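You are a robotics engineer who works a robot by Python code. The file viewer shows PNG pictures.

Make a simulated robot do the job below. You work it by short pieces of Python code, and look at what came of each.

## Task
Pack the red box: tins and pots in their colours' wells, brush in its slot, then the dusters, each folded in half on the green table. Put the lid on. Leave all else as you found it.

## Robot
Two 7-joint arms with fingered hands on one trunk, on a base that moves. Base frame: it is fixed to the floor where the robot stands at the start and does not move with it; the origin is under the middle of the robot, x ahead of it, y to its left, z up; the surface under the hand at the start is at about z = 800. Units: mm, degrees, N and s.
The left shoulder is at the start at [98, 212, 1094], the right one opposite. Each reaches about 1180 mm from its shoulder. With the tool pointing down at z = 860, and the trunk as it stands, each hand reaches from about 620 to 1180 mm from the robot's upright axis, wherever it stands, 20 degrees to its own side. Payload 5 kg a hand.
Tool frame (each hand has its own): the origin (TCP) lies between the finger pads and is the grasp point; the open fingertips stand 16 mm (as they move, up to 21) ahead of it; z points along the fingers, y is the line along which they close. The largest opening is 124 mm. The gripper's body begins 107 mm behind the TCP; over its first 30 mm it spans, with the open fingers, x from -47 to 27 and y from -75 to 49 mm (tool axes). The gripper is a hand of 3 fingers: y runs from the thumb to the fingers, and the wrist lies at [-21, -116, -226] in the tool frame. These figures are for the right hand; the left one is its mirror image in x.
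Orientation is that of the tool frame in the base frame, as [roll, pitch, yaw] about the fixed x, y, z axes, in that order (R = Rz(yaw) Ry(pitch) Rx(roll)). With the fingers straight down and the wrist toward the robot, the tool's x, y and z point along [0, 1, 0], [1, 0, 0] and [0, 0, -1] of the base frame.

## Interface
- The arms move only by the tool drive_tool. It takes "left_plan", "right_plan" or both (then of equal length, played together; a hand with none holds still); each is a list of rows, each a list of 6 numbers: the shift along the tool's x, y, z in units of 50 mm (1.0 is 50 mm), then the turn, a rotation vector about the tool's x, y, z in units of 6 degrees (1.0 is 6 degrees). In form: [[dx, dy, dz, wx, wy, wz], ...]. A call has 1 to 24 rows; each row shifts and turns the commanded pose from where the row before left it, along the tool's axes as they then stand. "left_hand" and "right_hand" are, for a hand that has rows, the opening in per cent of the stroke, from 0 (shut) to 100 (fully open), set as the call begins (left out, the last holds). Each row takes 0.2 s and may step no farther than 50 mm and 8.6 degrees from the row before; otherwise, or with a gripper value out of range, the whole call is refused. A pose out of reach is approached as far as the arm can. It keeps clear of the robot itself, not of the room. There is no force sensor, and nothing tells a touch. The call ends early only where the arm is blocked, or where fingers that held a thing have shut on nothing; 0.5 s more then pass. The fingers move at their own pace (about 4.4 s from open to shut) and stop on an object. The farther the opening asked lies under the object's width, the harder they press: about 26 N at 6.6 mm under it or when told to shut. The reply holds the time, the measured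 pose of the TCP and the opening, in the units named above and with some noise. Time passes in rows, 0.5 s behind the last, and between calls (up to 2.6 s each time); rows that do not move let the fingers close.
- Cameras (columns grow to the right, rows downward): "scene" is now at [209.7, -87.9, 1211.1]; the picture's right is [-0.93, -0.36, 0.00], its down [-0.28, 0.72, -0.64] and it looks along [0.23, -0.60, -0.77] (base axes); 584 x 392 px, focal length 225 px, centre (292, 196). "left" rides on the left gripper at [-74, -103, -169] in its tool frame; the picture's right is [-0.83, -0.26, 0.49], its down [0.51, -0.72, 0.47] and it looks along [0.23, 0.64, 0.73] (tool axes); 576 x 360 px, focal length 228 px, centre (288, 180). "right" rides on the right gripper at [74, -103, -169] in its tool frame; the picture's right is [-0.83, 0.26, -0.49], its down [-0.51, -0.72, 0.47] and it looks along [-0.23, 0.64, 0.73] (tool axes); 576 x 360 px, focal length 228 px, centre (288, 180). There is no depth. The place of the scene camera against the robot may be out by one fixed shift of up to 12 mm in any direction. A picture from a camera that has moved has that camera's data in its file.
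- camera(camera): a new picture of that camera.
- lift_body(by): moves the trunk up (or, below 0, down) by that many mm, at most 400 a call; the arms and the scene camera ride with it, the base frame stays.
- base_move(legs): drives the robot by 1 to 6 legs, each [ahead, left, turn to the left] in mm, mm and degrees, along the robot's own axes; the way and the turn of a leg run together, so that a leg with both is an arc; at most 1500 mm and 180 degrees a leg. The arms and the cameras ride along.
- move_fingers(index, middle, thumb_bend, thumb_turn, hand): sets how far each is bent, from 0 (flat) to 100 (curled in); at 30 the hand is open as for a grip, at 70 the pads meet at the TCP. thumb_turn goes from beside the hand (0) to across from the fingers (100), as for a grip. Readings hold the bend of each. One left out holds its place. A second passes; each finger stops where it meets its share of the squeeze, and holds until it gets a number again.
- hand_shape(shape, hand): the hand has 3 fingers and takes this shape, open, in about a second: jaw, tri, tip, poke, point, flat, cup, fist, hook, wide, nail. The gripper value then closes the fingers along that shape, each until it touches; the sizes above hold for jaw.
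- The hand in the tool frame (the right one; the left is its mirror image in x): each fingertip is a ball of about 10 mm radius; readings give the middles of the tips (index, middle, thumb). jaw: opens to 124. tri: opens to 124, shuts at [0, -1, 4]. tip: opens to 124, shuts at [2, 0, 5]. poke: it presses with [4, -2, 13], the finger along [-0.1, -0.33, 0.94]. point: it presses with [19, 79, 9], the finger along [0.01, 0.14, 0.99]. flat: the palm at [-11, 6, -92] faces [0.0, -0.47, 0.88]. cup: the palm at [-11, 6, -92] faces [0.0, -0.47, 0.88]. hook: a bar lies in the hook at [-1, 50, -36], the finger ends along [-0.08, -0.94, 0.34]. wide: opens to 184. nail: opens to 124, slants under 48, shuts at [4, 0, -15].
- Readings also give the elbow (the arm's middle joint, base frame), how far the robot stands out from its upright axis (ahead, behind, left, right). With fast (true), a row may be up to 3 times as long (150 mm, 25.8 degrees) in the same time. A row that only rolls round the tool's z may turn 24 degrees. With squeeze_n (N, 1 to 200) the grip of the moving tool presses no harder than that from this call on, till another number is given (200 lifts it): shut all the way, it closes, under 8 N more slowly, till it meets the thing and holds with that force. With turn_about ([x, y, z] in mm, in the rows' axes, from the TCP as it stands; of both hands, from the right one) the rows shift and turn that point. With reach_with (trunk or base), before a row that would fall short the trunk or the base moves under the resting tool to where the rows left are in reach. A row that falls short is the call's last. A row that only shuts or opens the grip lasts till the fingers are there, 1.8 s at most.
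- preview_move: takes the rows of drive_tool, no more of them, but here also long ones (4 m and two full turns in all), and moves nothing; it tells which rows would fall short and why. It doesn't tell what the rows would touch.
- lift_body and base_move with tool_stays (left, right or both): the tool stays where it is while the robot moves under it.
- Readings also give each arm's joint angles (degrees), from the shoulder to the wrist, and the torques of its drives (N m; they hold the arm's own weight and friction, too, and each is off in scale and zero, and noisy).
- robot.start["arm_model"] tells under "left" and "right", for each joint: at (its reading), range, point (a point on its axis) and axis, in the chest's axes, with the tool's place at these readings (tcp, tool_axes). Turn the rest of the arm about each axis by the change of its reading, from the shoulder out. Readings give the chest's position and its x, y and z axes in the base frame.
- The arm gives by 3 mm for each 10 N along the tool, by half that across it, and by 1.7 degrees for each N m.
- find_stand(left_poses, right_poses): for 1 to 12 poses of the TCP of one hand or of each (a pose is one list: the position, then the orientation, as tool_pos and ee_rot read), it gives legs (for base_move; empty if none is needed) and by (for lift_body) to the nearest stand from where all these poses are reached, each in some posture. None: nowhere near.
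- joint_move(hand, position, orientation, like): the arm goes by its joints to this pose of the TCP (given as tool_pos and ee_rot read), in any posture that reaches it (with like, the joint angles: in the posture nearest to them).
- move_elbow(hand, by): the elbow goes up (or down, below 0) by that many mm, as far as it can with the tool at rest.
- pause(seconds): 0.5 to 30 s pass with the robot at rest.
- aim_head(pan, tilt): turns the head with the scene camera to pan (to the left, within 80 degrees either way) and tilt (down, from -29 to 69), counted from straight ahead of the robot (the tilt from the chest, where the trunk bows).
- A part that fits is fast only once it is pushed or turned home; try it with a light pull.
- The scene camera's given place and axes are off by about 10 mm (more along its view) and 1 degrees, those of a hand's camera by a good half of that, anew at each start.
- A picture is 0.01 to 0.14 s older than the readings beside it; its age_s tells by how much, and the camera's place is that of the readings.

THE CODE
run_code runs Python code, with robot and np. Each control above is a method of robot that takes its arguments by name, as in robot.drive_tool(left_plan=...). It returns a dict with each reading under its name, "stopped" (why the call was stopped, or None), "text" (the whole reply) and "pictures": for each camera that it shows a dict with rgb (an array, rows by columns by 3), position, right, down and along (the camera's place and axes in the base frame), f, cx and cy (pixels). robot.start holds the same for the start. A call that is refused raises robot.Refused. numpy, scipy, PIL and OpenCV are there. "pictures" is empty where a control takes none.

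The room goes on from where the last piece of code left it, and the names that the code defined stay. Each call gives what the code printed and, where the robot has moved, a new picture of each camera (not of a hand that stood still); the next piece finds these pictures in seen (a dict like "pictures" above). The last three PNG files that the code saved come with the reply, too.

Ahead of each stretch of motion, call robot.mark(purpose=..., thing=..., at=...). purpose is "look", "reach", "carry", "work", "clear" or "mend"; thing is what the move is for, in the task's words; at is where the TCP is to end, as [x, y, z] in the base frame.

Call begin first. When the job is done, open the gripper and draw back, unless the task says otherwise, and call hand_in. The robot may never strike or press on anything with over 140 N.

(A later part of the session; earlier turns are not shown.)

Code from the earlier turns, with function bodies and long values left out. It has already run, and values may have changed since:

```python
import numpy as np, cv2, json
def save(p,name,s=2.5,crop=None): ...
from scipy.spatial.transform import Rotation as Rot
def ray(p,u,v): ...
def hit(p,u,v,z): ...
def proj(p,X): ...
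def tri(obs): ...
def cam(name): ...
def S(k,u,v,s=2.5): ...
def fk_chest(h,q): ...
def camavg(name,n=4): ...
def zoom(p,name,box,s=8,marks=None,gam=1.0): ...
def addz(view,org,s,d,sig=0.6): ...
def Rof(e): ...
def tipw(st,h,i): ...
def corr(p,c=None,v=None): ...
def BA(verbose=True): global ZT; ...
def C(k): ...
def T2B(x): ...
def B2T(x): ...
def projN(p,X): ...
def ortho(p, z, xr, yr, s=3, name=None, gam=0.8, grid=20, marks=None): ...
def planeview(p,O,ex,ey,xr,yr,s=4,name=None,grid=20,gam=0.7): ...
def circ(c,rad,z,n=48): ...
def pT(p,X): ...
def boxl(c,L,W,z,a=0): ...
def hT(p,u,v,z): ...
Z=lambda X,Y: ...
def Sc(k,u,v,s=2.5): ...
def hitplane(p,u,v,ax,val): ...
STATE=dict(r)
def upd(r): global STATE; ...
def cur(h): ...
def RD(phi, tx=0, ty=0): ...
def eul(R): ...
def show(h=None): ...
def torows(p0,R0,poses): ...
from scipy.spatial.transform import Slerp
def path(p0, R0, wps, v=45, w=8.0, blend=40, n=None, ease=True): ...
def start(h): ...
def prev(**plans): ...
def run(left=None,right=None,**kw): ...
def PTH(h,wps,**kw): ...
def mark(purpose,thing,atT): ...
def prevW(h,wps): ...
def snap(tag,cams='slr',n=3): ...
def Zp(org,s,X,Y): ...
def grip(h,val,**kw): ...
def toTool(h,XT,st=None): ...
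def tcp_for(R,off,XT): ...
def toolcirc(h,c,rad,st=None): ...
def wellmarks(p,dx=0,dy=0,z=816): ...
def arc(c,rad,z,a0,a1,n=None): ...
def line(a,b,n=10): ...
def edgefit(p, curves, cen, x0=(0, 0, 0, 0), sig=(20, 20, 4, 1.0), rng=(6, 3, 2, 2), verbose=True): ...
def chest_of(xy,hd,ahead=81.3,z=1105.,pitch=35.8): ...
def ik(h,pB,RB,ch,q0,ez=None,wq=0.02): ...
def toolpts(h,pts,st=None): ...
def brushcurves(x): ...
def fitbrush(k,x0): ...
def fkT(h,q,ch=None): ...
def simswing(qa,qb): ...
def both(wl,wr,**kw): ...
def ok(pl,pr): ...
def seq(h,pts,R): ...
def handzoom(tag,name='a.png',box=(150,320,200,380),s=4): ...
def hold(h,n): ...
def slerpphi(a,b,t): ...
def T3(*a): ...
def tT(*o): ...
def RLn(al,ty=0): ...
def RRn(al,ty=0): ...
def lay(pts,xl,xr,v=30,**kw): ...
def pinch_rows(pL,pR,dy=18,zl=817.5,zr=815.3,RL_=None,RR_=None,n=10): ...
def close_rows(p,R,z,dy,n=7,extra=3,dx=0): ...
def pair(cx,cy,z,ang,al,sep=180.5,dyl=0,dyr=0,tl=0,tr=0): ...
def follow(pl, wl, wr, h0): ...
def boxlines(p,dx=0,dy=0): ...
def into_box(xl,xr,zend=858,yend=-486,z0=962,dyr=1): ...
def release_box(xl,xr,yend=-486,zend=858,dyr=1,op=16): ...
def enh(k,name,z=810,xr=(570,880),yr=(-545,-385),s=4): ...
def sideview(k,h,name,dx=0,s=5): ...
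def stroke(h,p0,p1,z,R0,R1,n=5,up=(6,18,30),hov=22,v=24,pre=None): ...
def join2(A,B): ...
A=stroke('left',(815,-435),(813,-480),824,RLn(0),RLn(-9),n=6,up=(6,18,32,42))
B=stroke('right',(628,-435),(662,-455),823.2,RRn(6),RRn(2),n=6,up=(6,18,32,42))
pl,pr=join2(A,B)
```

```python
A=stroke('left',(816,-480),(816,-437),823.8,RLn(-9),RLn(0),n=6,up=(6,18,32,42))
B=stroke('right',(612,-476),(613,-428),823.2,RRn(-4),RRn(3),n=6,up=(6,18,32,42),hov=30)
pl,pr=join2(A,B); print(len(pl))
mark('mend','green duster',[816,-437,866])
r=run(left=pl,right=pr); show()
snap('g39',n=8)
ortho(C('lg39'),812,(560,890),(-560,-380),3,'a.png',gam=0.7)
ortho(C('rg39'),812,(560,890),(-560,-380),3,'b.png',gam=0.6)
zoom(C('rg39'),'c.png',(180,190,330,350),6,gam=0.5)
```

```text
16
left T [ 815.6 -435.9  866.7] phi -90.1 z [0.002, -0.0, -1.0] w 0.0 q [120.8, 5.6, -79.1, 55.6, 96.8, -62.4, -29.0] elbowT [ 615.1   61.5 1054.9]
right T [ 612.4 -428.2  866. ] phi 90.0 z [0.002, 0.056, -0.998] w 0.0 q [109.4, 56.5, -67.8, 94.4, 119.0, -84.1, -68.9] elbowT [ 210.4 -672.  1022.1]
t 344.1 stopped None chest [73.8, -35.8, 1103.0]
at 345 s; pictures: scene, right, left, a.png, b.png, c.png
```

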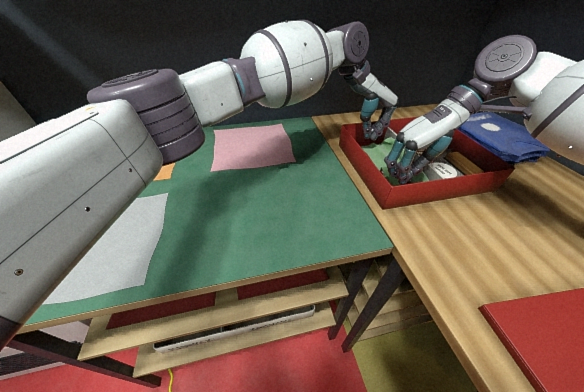

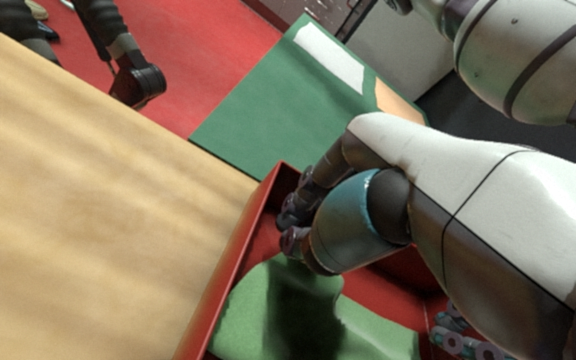

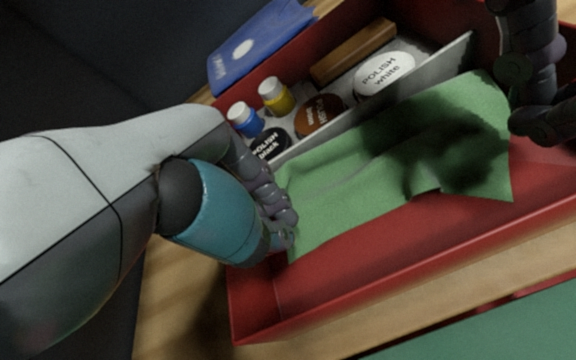

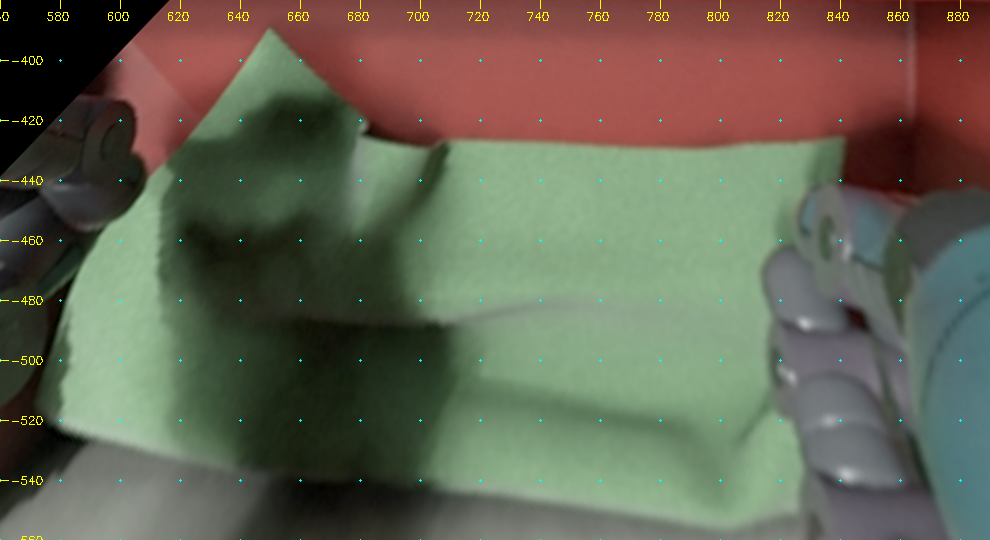

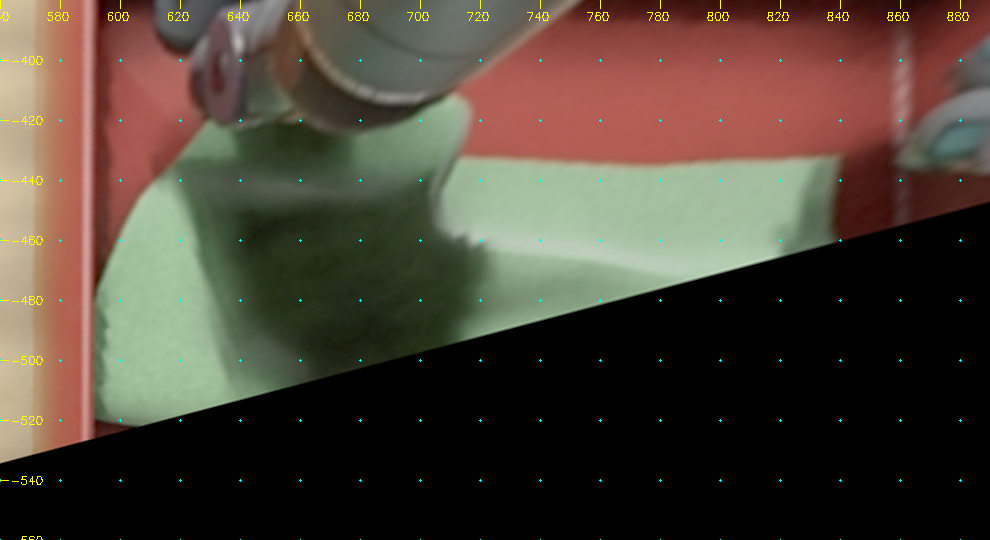

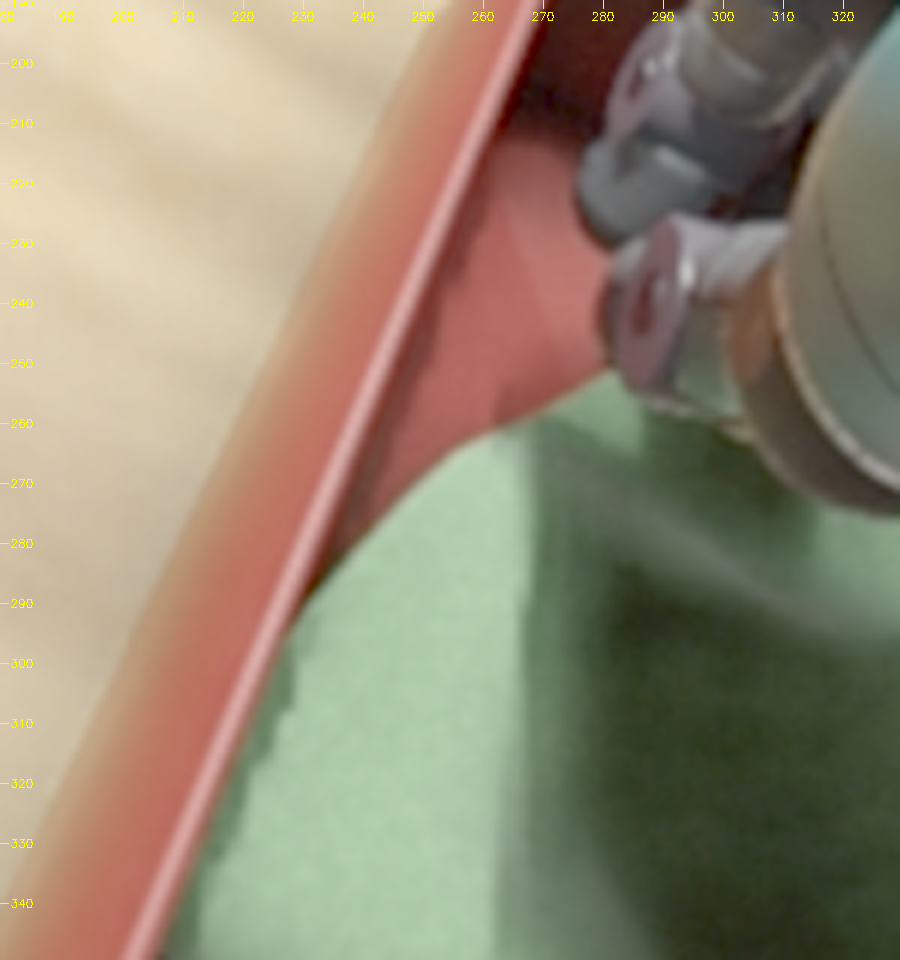

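```python
A=stroke('left',(816,-432),(817,-424),824,RLn(3),RLn(7),n=6,up=(6,18,32,42))
B=stroke('right',(655,-428),(617,-458),823.2,RRn(5),RRn(0),n=6,up=(6,18,32,42),hov=30)
pl,pr=join2(A,B); print(len(pl))
mark('mend','green duster',[817,-424,866])
r=run(left=pl,right=pr); show()
snap('g40',n=8)
ortho(C('lg40'),812,(560,890),(-560,-380),3,'a.png',gam=0.7)
ortho(C('rg40'),812,(560,890),(-560,-380),3,'b.png',gam=0.6)
zoom(C('rg40'),'c.png',(180,190,330,350),6,gam=0.5)
```

```text
16
left T [ 816.7 -423.4  866.7] phi -90.0 z [0.002, 0.12, -0.993] w 0.0 q [122.9, 3.4, -81.4, 52.2, 96.3, -67.9, -28.5] elbowT [ 611.1   43.7 1072. ]
right T [ 616.1 -457.9  866.1] phi 90.1 z [0.002, 0.002, -1.0] w 0.0 q [111.4, 56.9, -69.6, 92.1, 117.4, -86.2, -70.8] elbowT [ 209.6 -674.3 1031. ]
t 348.6 stopped None chest [73.6, -35.6, 1103.1]
at 349 s; pictures: scene, right, left, a.png, b.png, c.png
```

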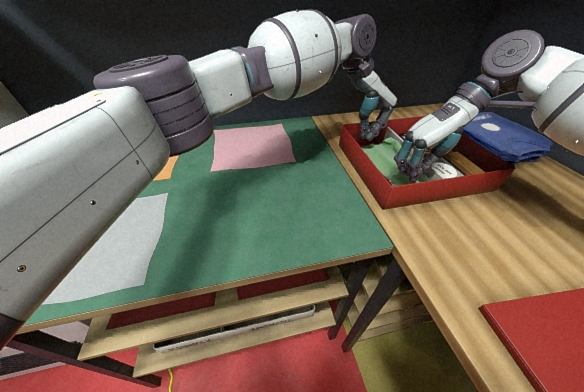

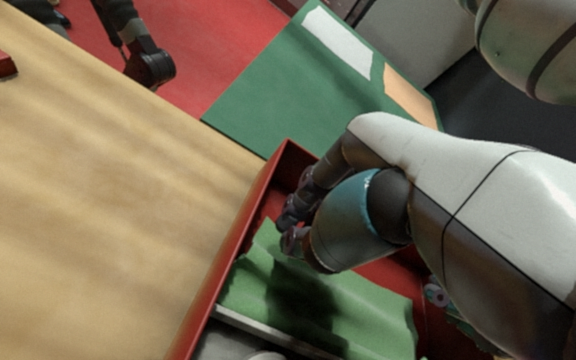

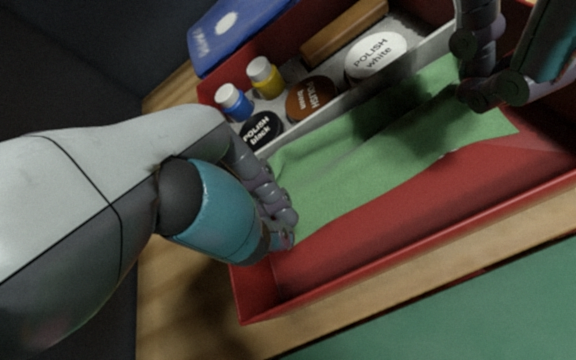

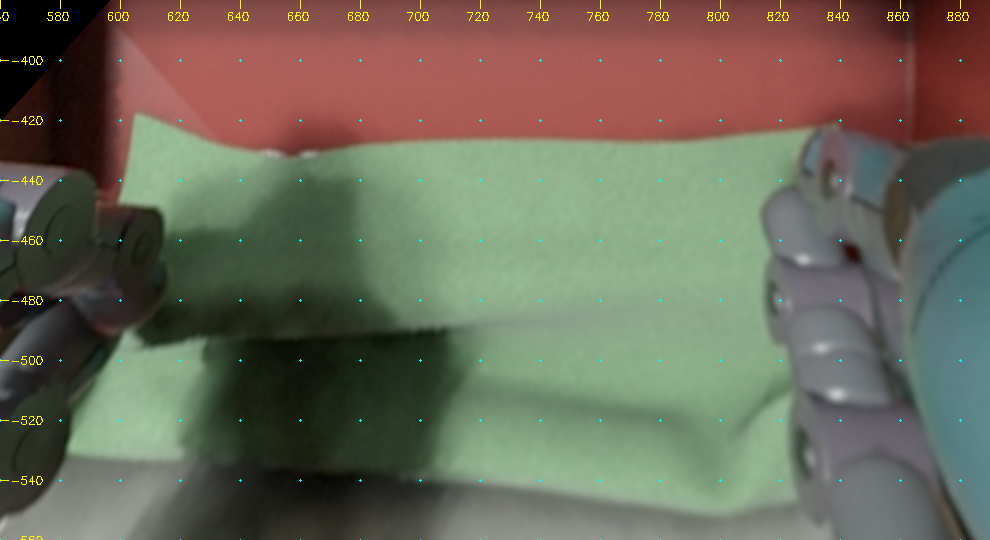

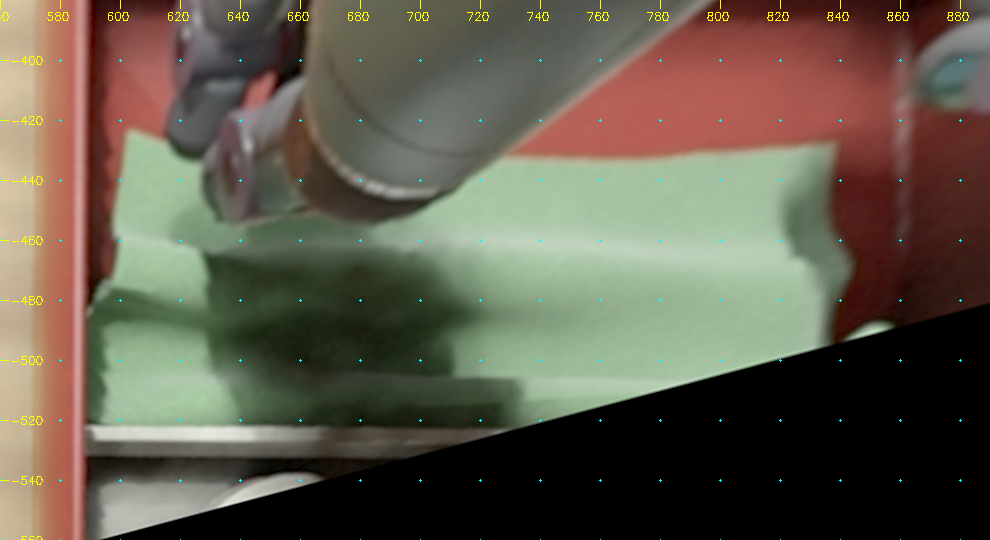

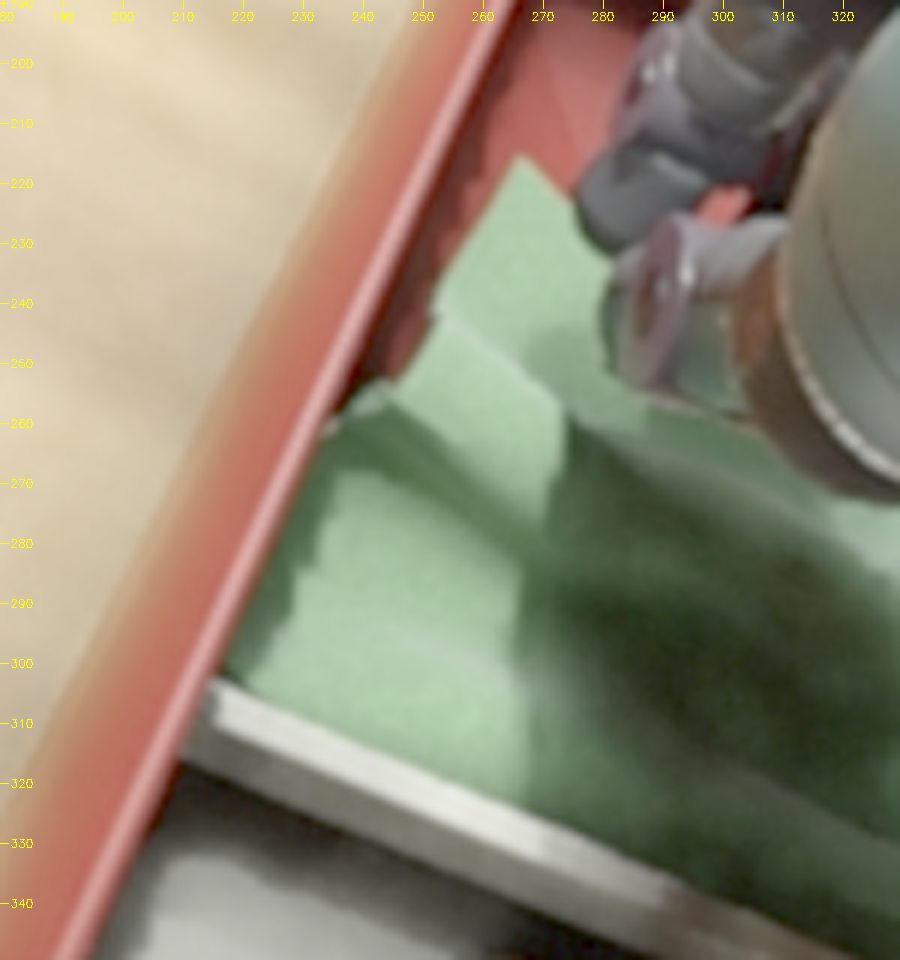

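```python
RLc=RD(-90,tx=-2.0); RRc=RD(90,tx=-1.2)
pL=[807,-443.5]; pR=[633,-450]; zl,zr=823.2,821.8
pl,pr=both([([*pL,858],RLc),([*pL,zl],RLc)],[([*pR,858],RRc),([*pR,zr],RRc)],v=12,blend=10)
print(len(pl))
mark('mend','green duster',[*pL,zl])
r=run(left=pl,right=pr,left_hand=28,right_hand=28,squeeze_n=16); show()
print(STATE['left_fingertips'],STATE['right_fingertips'])
snap('g41')
r=run(left=close_rows(pL,RLc,zl,14,n=6),right=close_rows(pR,RRc,zr,15,n=6),left_hand=0,right_hand=0,squeeze_n=16)
show(); print(STATE['left_fingertips'],STATE['right_fingertips'])
snap('g42',n=5); handzoom('g41','a.png',box=(150,330,220,400),s=4); handzoom('g42','b.png',box=(150,330,220,400),s=4)
zoom(C('sg42'),'c.png',(320,80,530,220),6,gam=0.7,marks=boxlines(C('sg42')))
```

```text
7
left T [ 806.7 -442.7  825.4] phi -90.0 z [-0.002, -0.033, -0.999] w 35.4 q [117.6, 6.1, -79.5, 57.2, 95.8, -58.5, -29.2] elbowT [ 613.    66.4 1027.2]
right T [ 632.5 -450.6  825.3] phi 90.1 z [0.003, 0.01, -1.0] w 33.9 q [108.4, 54.6, -69.6, 89.5, 115.7, -84.2, -72.8] elbowT [ 223.5 -665.6 1011. ]
t 351.4 stopped None chest [73.1, -35.3, 1102.4]
[[-9.6, 26.5, 4.5], [15.1, 27.4, 4.5], [-0.1, -27.8, 3.2]] [[7.9, 26.9, 4.6], [-16.0, 26.8, 5.4], [0.5, -28.1, 3.4]]
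left T [ 806.5 -428.2  825.4] phi -90.0 z [-0.002, -0.031, -1.0] w 0.0 q [117.2, 8.0, -79.4, 59.5, 95.4, -58.7, -28.6] elbowT [ 616.5   82.2 1026. ]
right T [ 631.9 -435.7  824.1] phi 90.0 z [0.002, 0.012, -1.0] w 0.9 q [108.6, 54.3, -70.5, 90.9, 115.7, -82.8, -71.6] elbowT [ 225.1 -664.2 1012.1]
t 353.7 stopped None chest [72.9, -35.0, 1103.6]
[[-7.9, 3.6, 4.7], [15.4, -0.3, 3.8], [0.3, -8.0, 4.7]] [[6.9, -2.6, 3.4], [-15.0, -0.1, 2.7], [-0.3, -17.4, 3.8]]
at 354 s; pictures: scene, right, left, a.png, b.png, c.png
```

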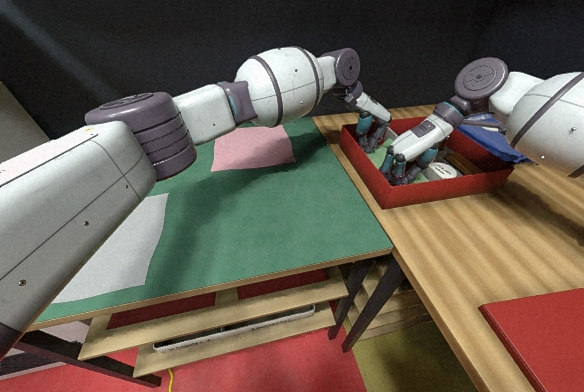

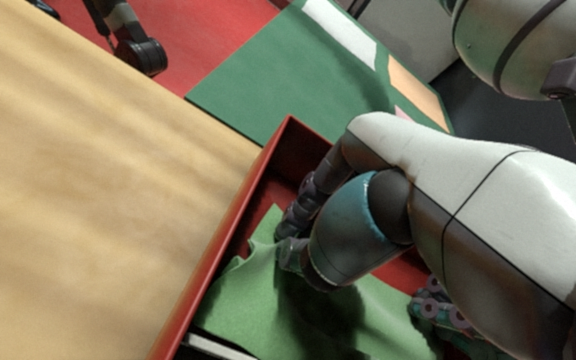

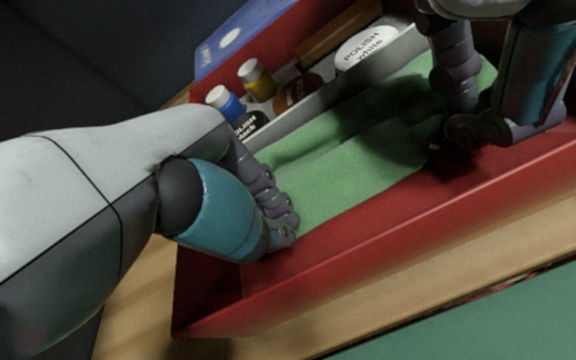

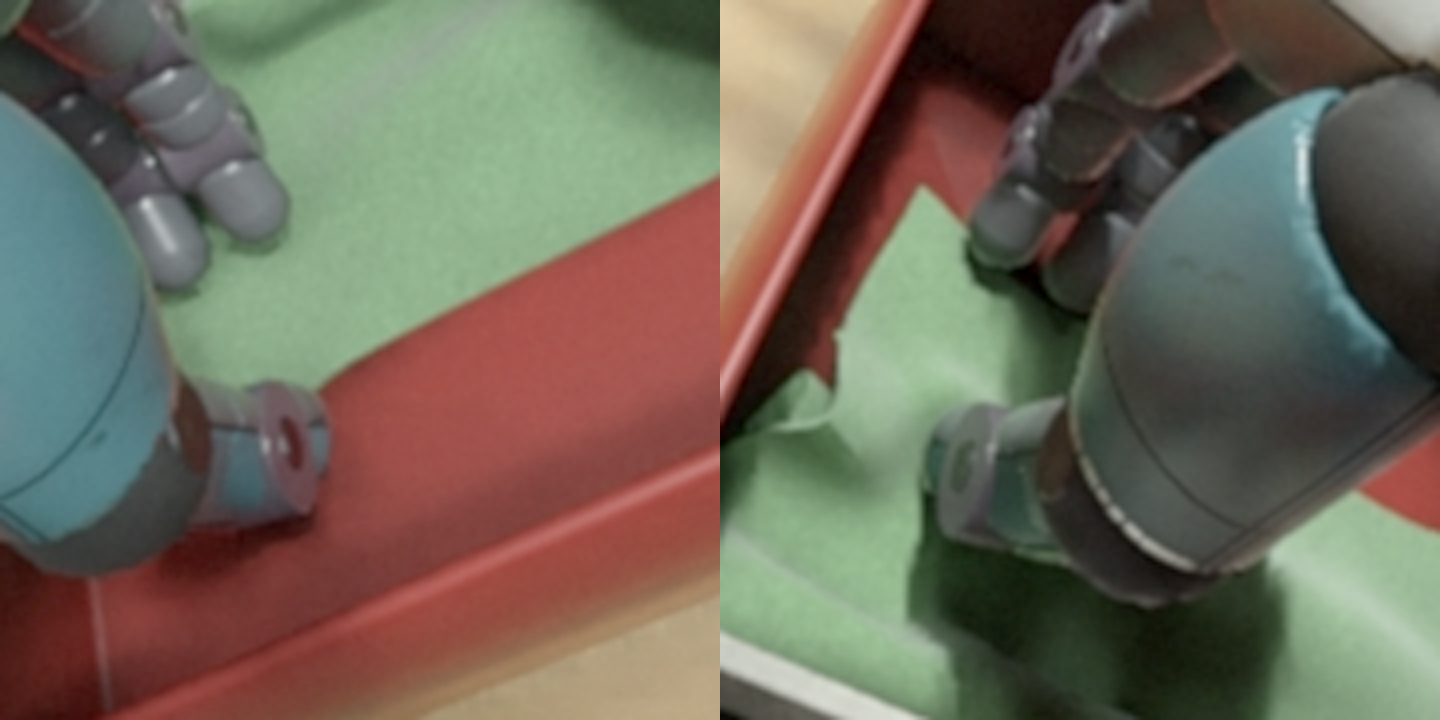

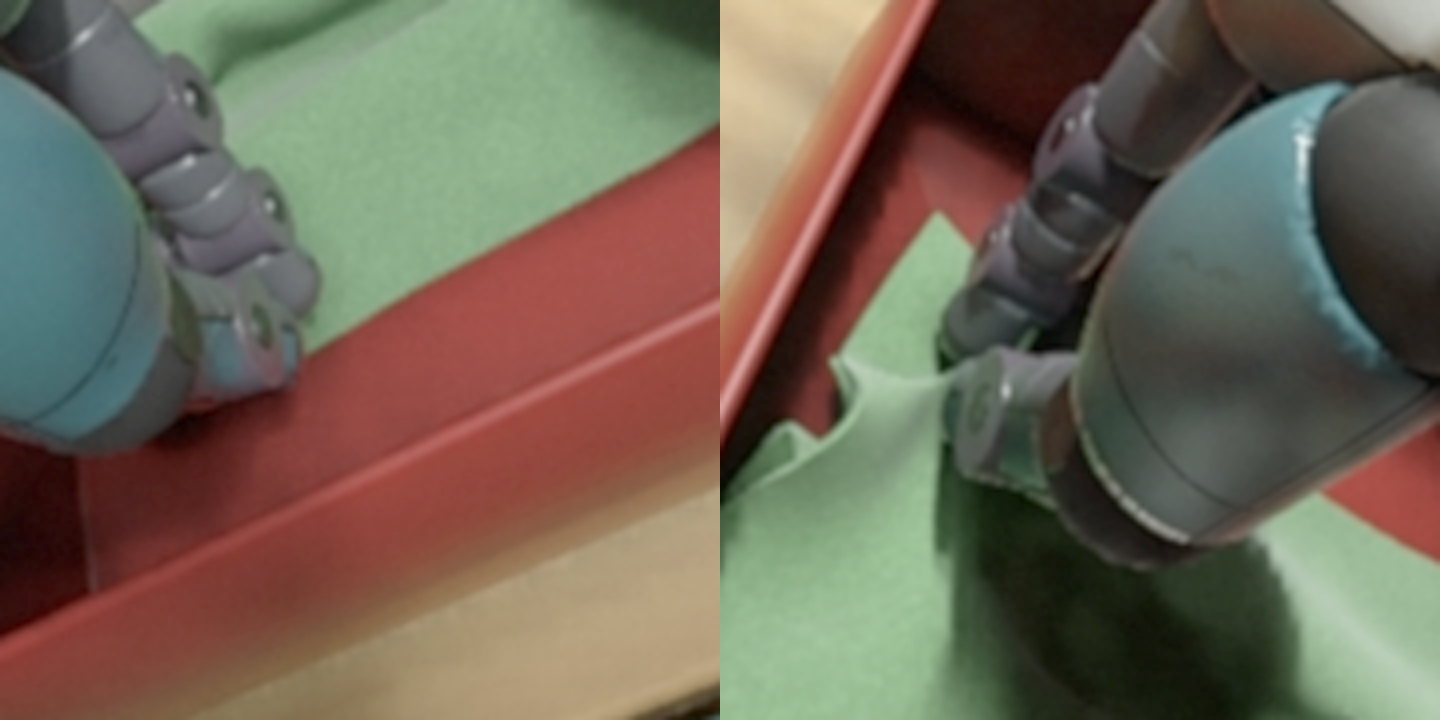

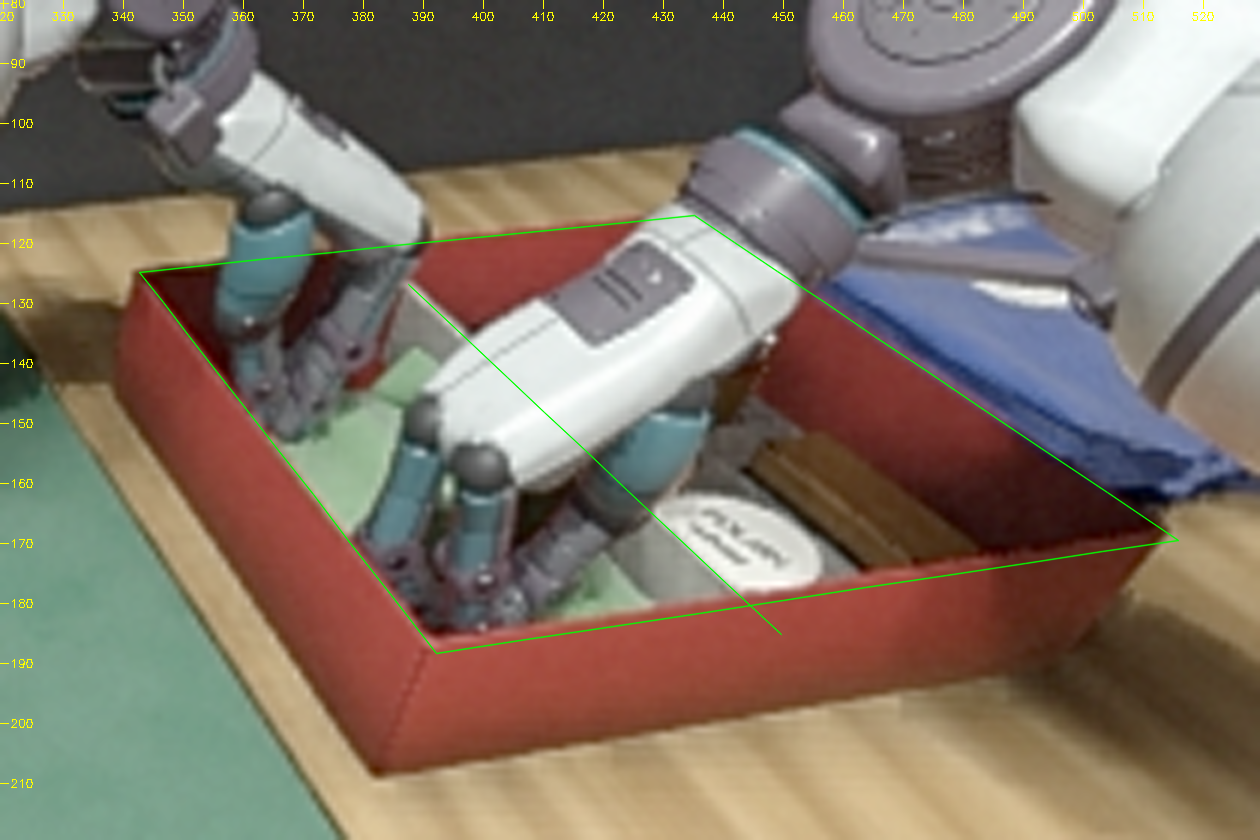

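```python
RLc=RD(-90,tx=-0.8); RRc=RD(90,tx=-0.8)
pL=[807,-446]; pR=[635,-451]; zl,zr=820.0,819.3
def rows(h,pts,R): return [(T2B(p),R) for p in pts]
pl=rows('left',[[807,-429,827],[807,-431,832],[807,-436,836],[807,-442,837],[*pL,836],[*pL,832],[*pL,826],[*pL,zl]],RLc)
pr=rows('right',[[633,-435,826],[633,-436,831],[634,-441,838],[635,-447,840],[*pR,838],[*pR,832],[*pR,826],[*pR,zr]],RRc)
r=run(left=pl,right=pr,left_hand=30,right_hand=30,squeeze_n=24); show()
print(STATE['left_fingertips'],STATE['right_fingertips'])
snap('g43')
r=run(left=close_rows(pL,RLc,zl,16,n=6,extra=4),right=close_rows(pR,RRc,zr,17,n=6,extra=4),left_hand=0,right_hand=0,squeeze_n=24)
show(); print(STATE['left_fingertips'],STATE['right_fingertips'])
snap('g44',n=5); handzoom('g43','a.png',box=(150,330,220,400),s=4); handzoom('g44','b.png',box=(150,330,220,400),s=4)
zoom(C('sg44'),'c.png',(320,80,530,220),6,gam=0.7,marks=boxlines(C('sg44')))
```

```text
left T [ 807.1 -445.8  825.2] phi -90.0 z [0.004, -0.023, -1.0] w 36.0 q [117.9, 5.3, -80.1, 56.2, 95.8, -58.6, -29.3] elbowT [ 612.4   60.  1031.1]
right T [ 634.3 -451.5  824.7] phi 90.0 z [0.003, 0.007, -1.0] w 38.6 q [108.2, 54.3, -69.5, 89.1, 115.4, -84.3, -73.0] elbowT [ 225.2 -664.2 1011. ]
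t 356.0 stopped None chest [72.4, -34.6, 1103.6]
[[-9.4, 27.2, 5.2], [16.0, 28.2, 4.1], [0.1, -29.3, 3.7]] [[8.1, 28.5, 4.6], [-16.3, 27.5, 5.2], [0.2, -29.8, 3.1]]
left T [ 805.2 -431.2  824.8] phi -90.2 z [0.005, -0.019, -1.0] w 0.0 q [117.7, 7.5, -80.0, 59.2, 95.3, -58.8, -28.4] elbowT [ 616.    78.2 1029.1]
right T [ 634.  -435.6  824.1] phi 90.0 z [0.003, 0.009, -1.0] w 0.3 q [108.9, 54.0, -70.7, 90.6, 115.5, -82.8, -71.6] elbowT [ 228.1 -663.5 1012. ]
t 358.5 stopped None chest [72.2, -35.3, 1103.1]
[[-8.3, 9.5, 3.0], [16.2, 3.9, 5.5], [-1.2, -3.0, 1.9]] [[8.9, -5.1, 2.7], [-14.7, -3.8, 1.7], [0.0, -19.7, 1.9]]
at 359 s; pictures: scene, a.png, b.png, c.png
```

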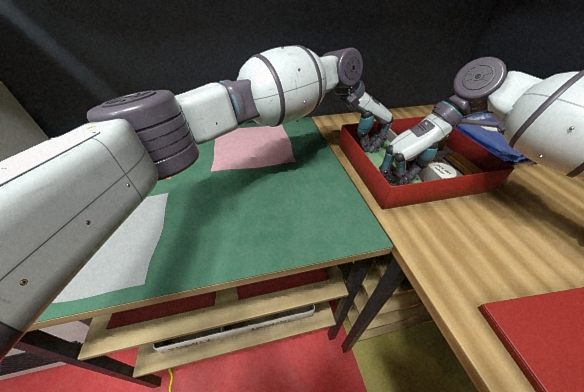

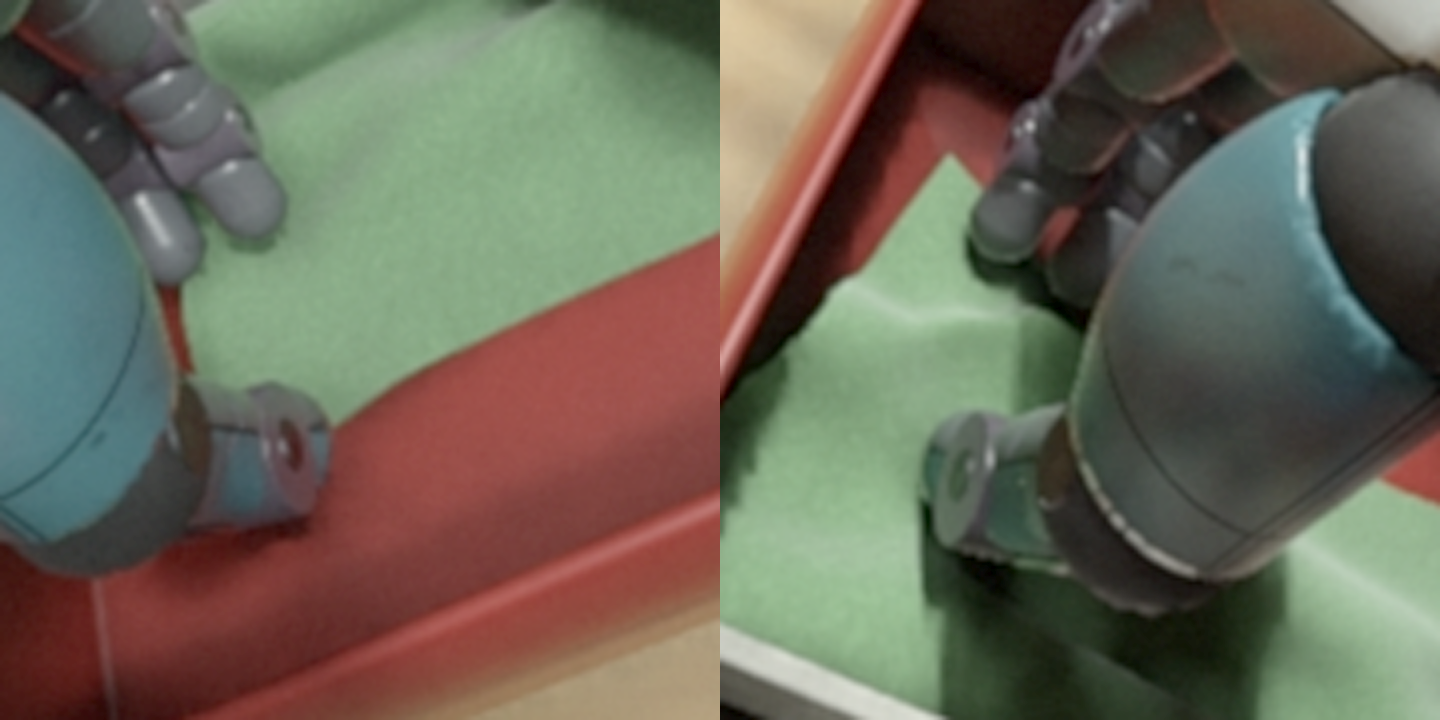

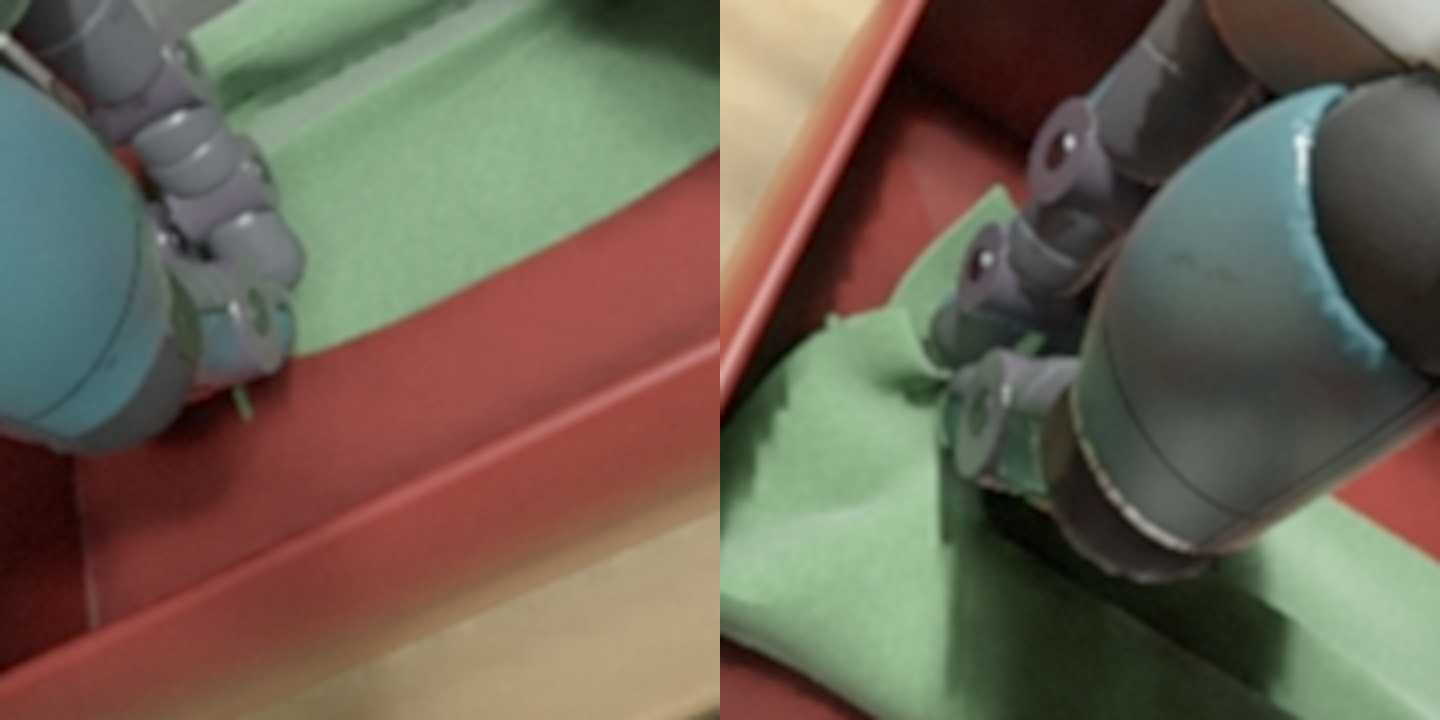

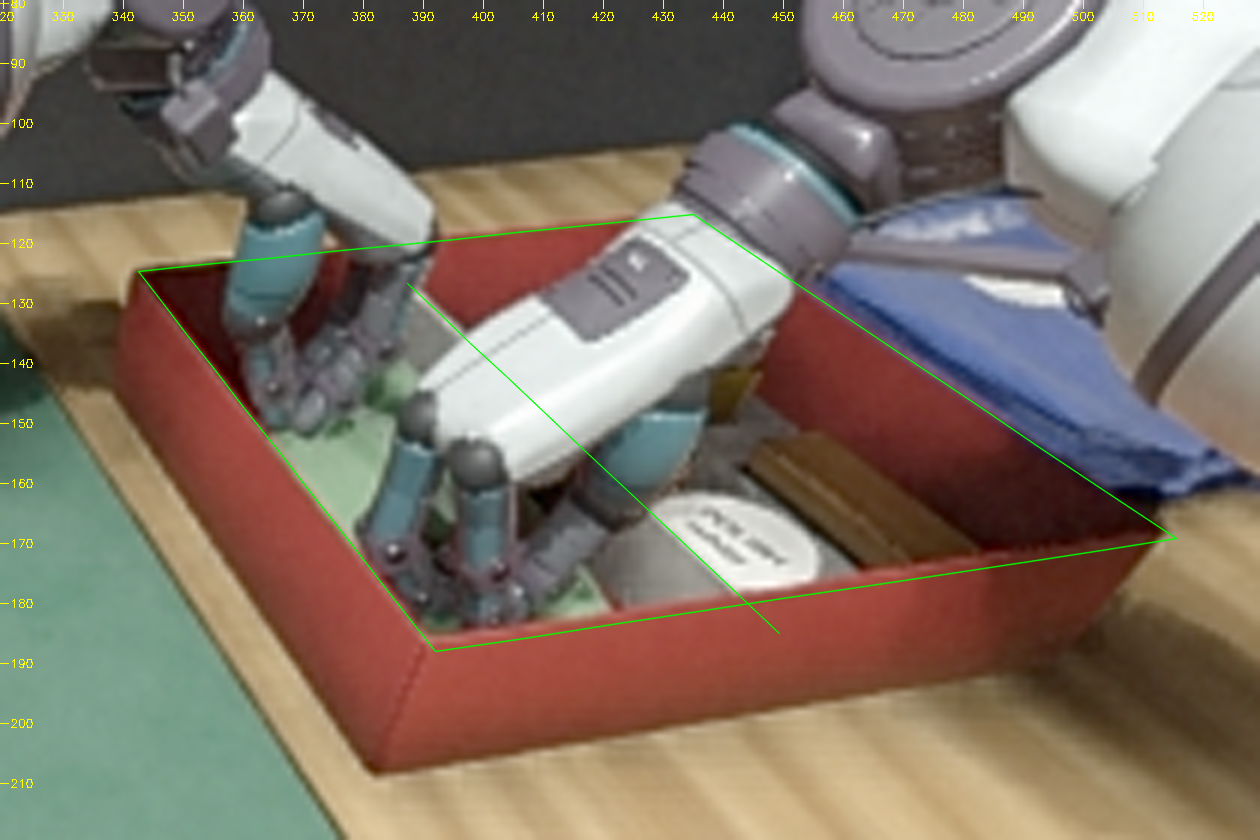

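```python
pl=rows('left',[[807,-430,z] for z in (824,830,840,852,862)],RLc); pr=rows('right',[[635,-434,z] for z in (823,829,839,851,861)],RRc)
r=run(left=pl,right=pr); show(); print(STATE['left_fingertips'],STATE['right_fingertips'])
snap('g45',n=6)
ortho(C('lg45'),812,(560,890),(-560,-380),3,'a.png',gam=0.7)
ortho(C('rg45'),812,(560,890),(-560,-380),3,'b.png',gam=0.6)
handzoom('g45','c.png',box=(130,350,200,460),s=3)
```

```text
left T [ 806.7 -429.2  861.8] phi -90.1 z [0.003, -0.016, -1.0] w 0.0 q [120.4, 7.7, -79.9, 59.6, 96.7, -60.7, -27.3] elbowT [ 618.8   79.8 1051.1]
right T [ 633.9 -434.2  861.8] phi 90.1 z [0.002, 0.016, -1.0] w 0.0 q [110.8, 54.0, -68.9, 90.9, 116.8, -85.4, -69.5] elbowT [ 231.3 -664.  1023.1]
t 360.5 stopped None chest [73.4, -35.6, 1102.8]
[[-8.3, 9.5, 3.0], [16.4, 0.2, 3.8], [-1.8, -2.1, 1.4]] [[8.9, -5.1, 2.7], [-15.0, -3.0, 2.4], [-0.9, -17.1, 2.4]]
at 361 s; pictures: scene, right, left, a.png, b.png, c.png
```

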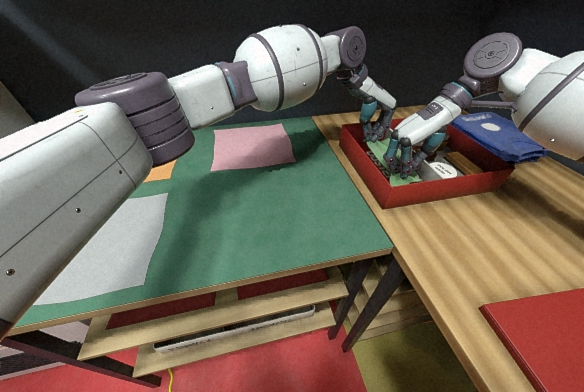

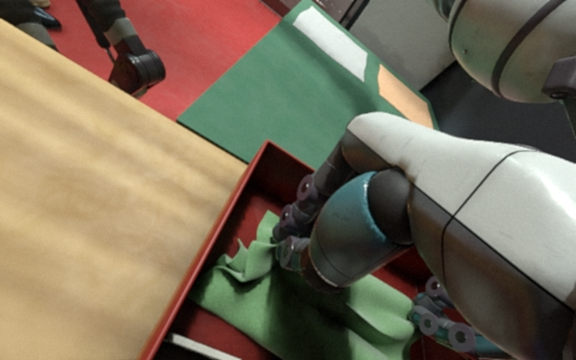

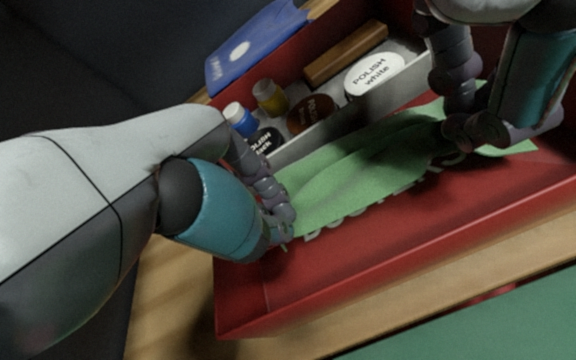

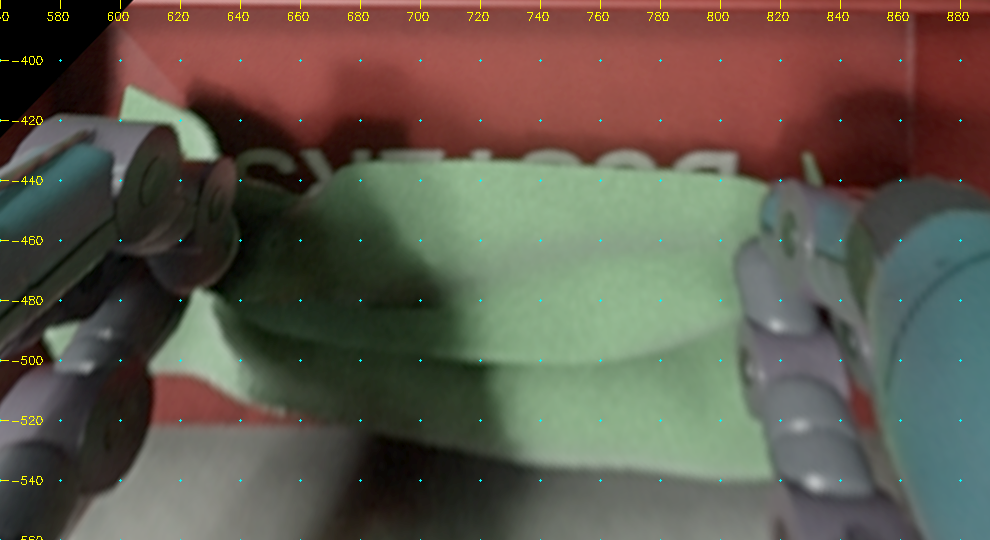

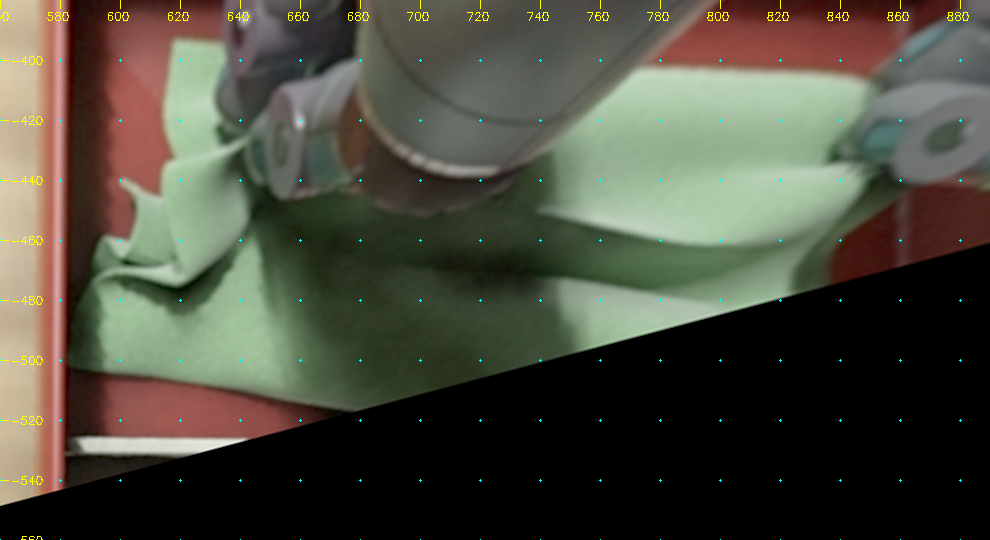

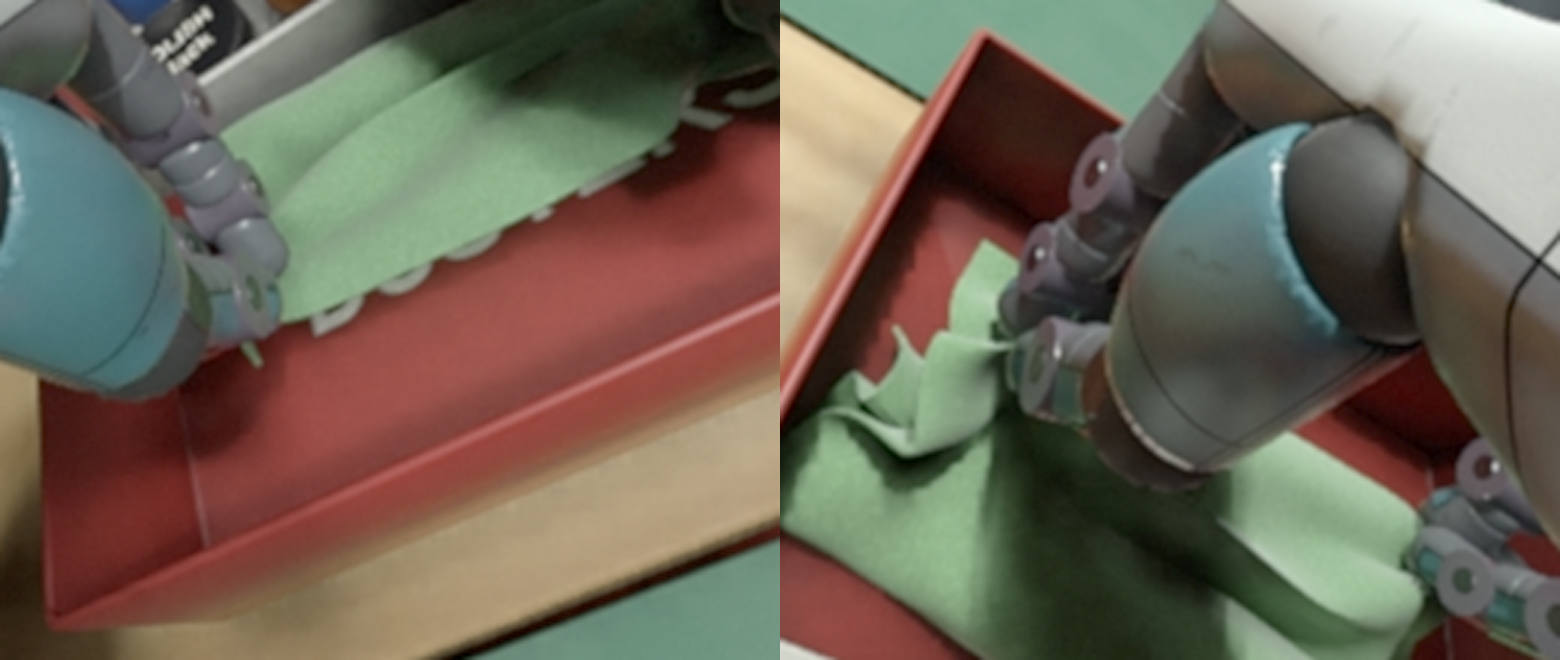

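```python
RL0=RD(-90); RR0=RD(90)
pl,pr=both([([804,-425,960],RL0)],[([635,-429,960],RR0)],v=18)
mark('mend','green duster',[804,-425,960])
r=run(left=pl,right=pr); show(); print(STATE['left_fingertips'],STATE['right_fingertips'])
snap('g46',n=3)
handzoom('g46','a.png',box=(100,360,180,540),s=2)
zoom(C('sg46'),'c.png',(320,60,530,220),6,gam=0.7)
```

```text
left T [ 803.8 -424.   960.2] phi -90.1 z [0.0, 0.002, -1.0] w 0.0 q [126.7, 7.2, -77.6, 58.7, 99.2, -67.2, -25.2] elbowT [ 619.6   74.8 1104.9]
right T [ 634.3 -429.4  960.5] phi 90.0 z [-0.002, 0.002, -1.0] w 0.0 q [118.7, 52.7, -67.9, 90.3, 119.9, -91.2, -63.9] elbowT [ 246.2 -661.2 1064.1]
t 363.0 stopped None chest [73.6, -35.8, 1102.7]
[[-8.3, 9.5, 3.0], [16.4, 0.2, 3.8], [-1.8, -2.1, 1.4]] [[8.9, -5.1, 2.7], [-15.0, -3.0, 2.4], [-0.9, -17.1, 2.4]]
at 363 s; pictures: scene, right, left, a.png, c.png
```

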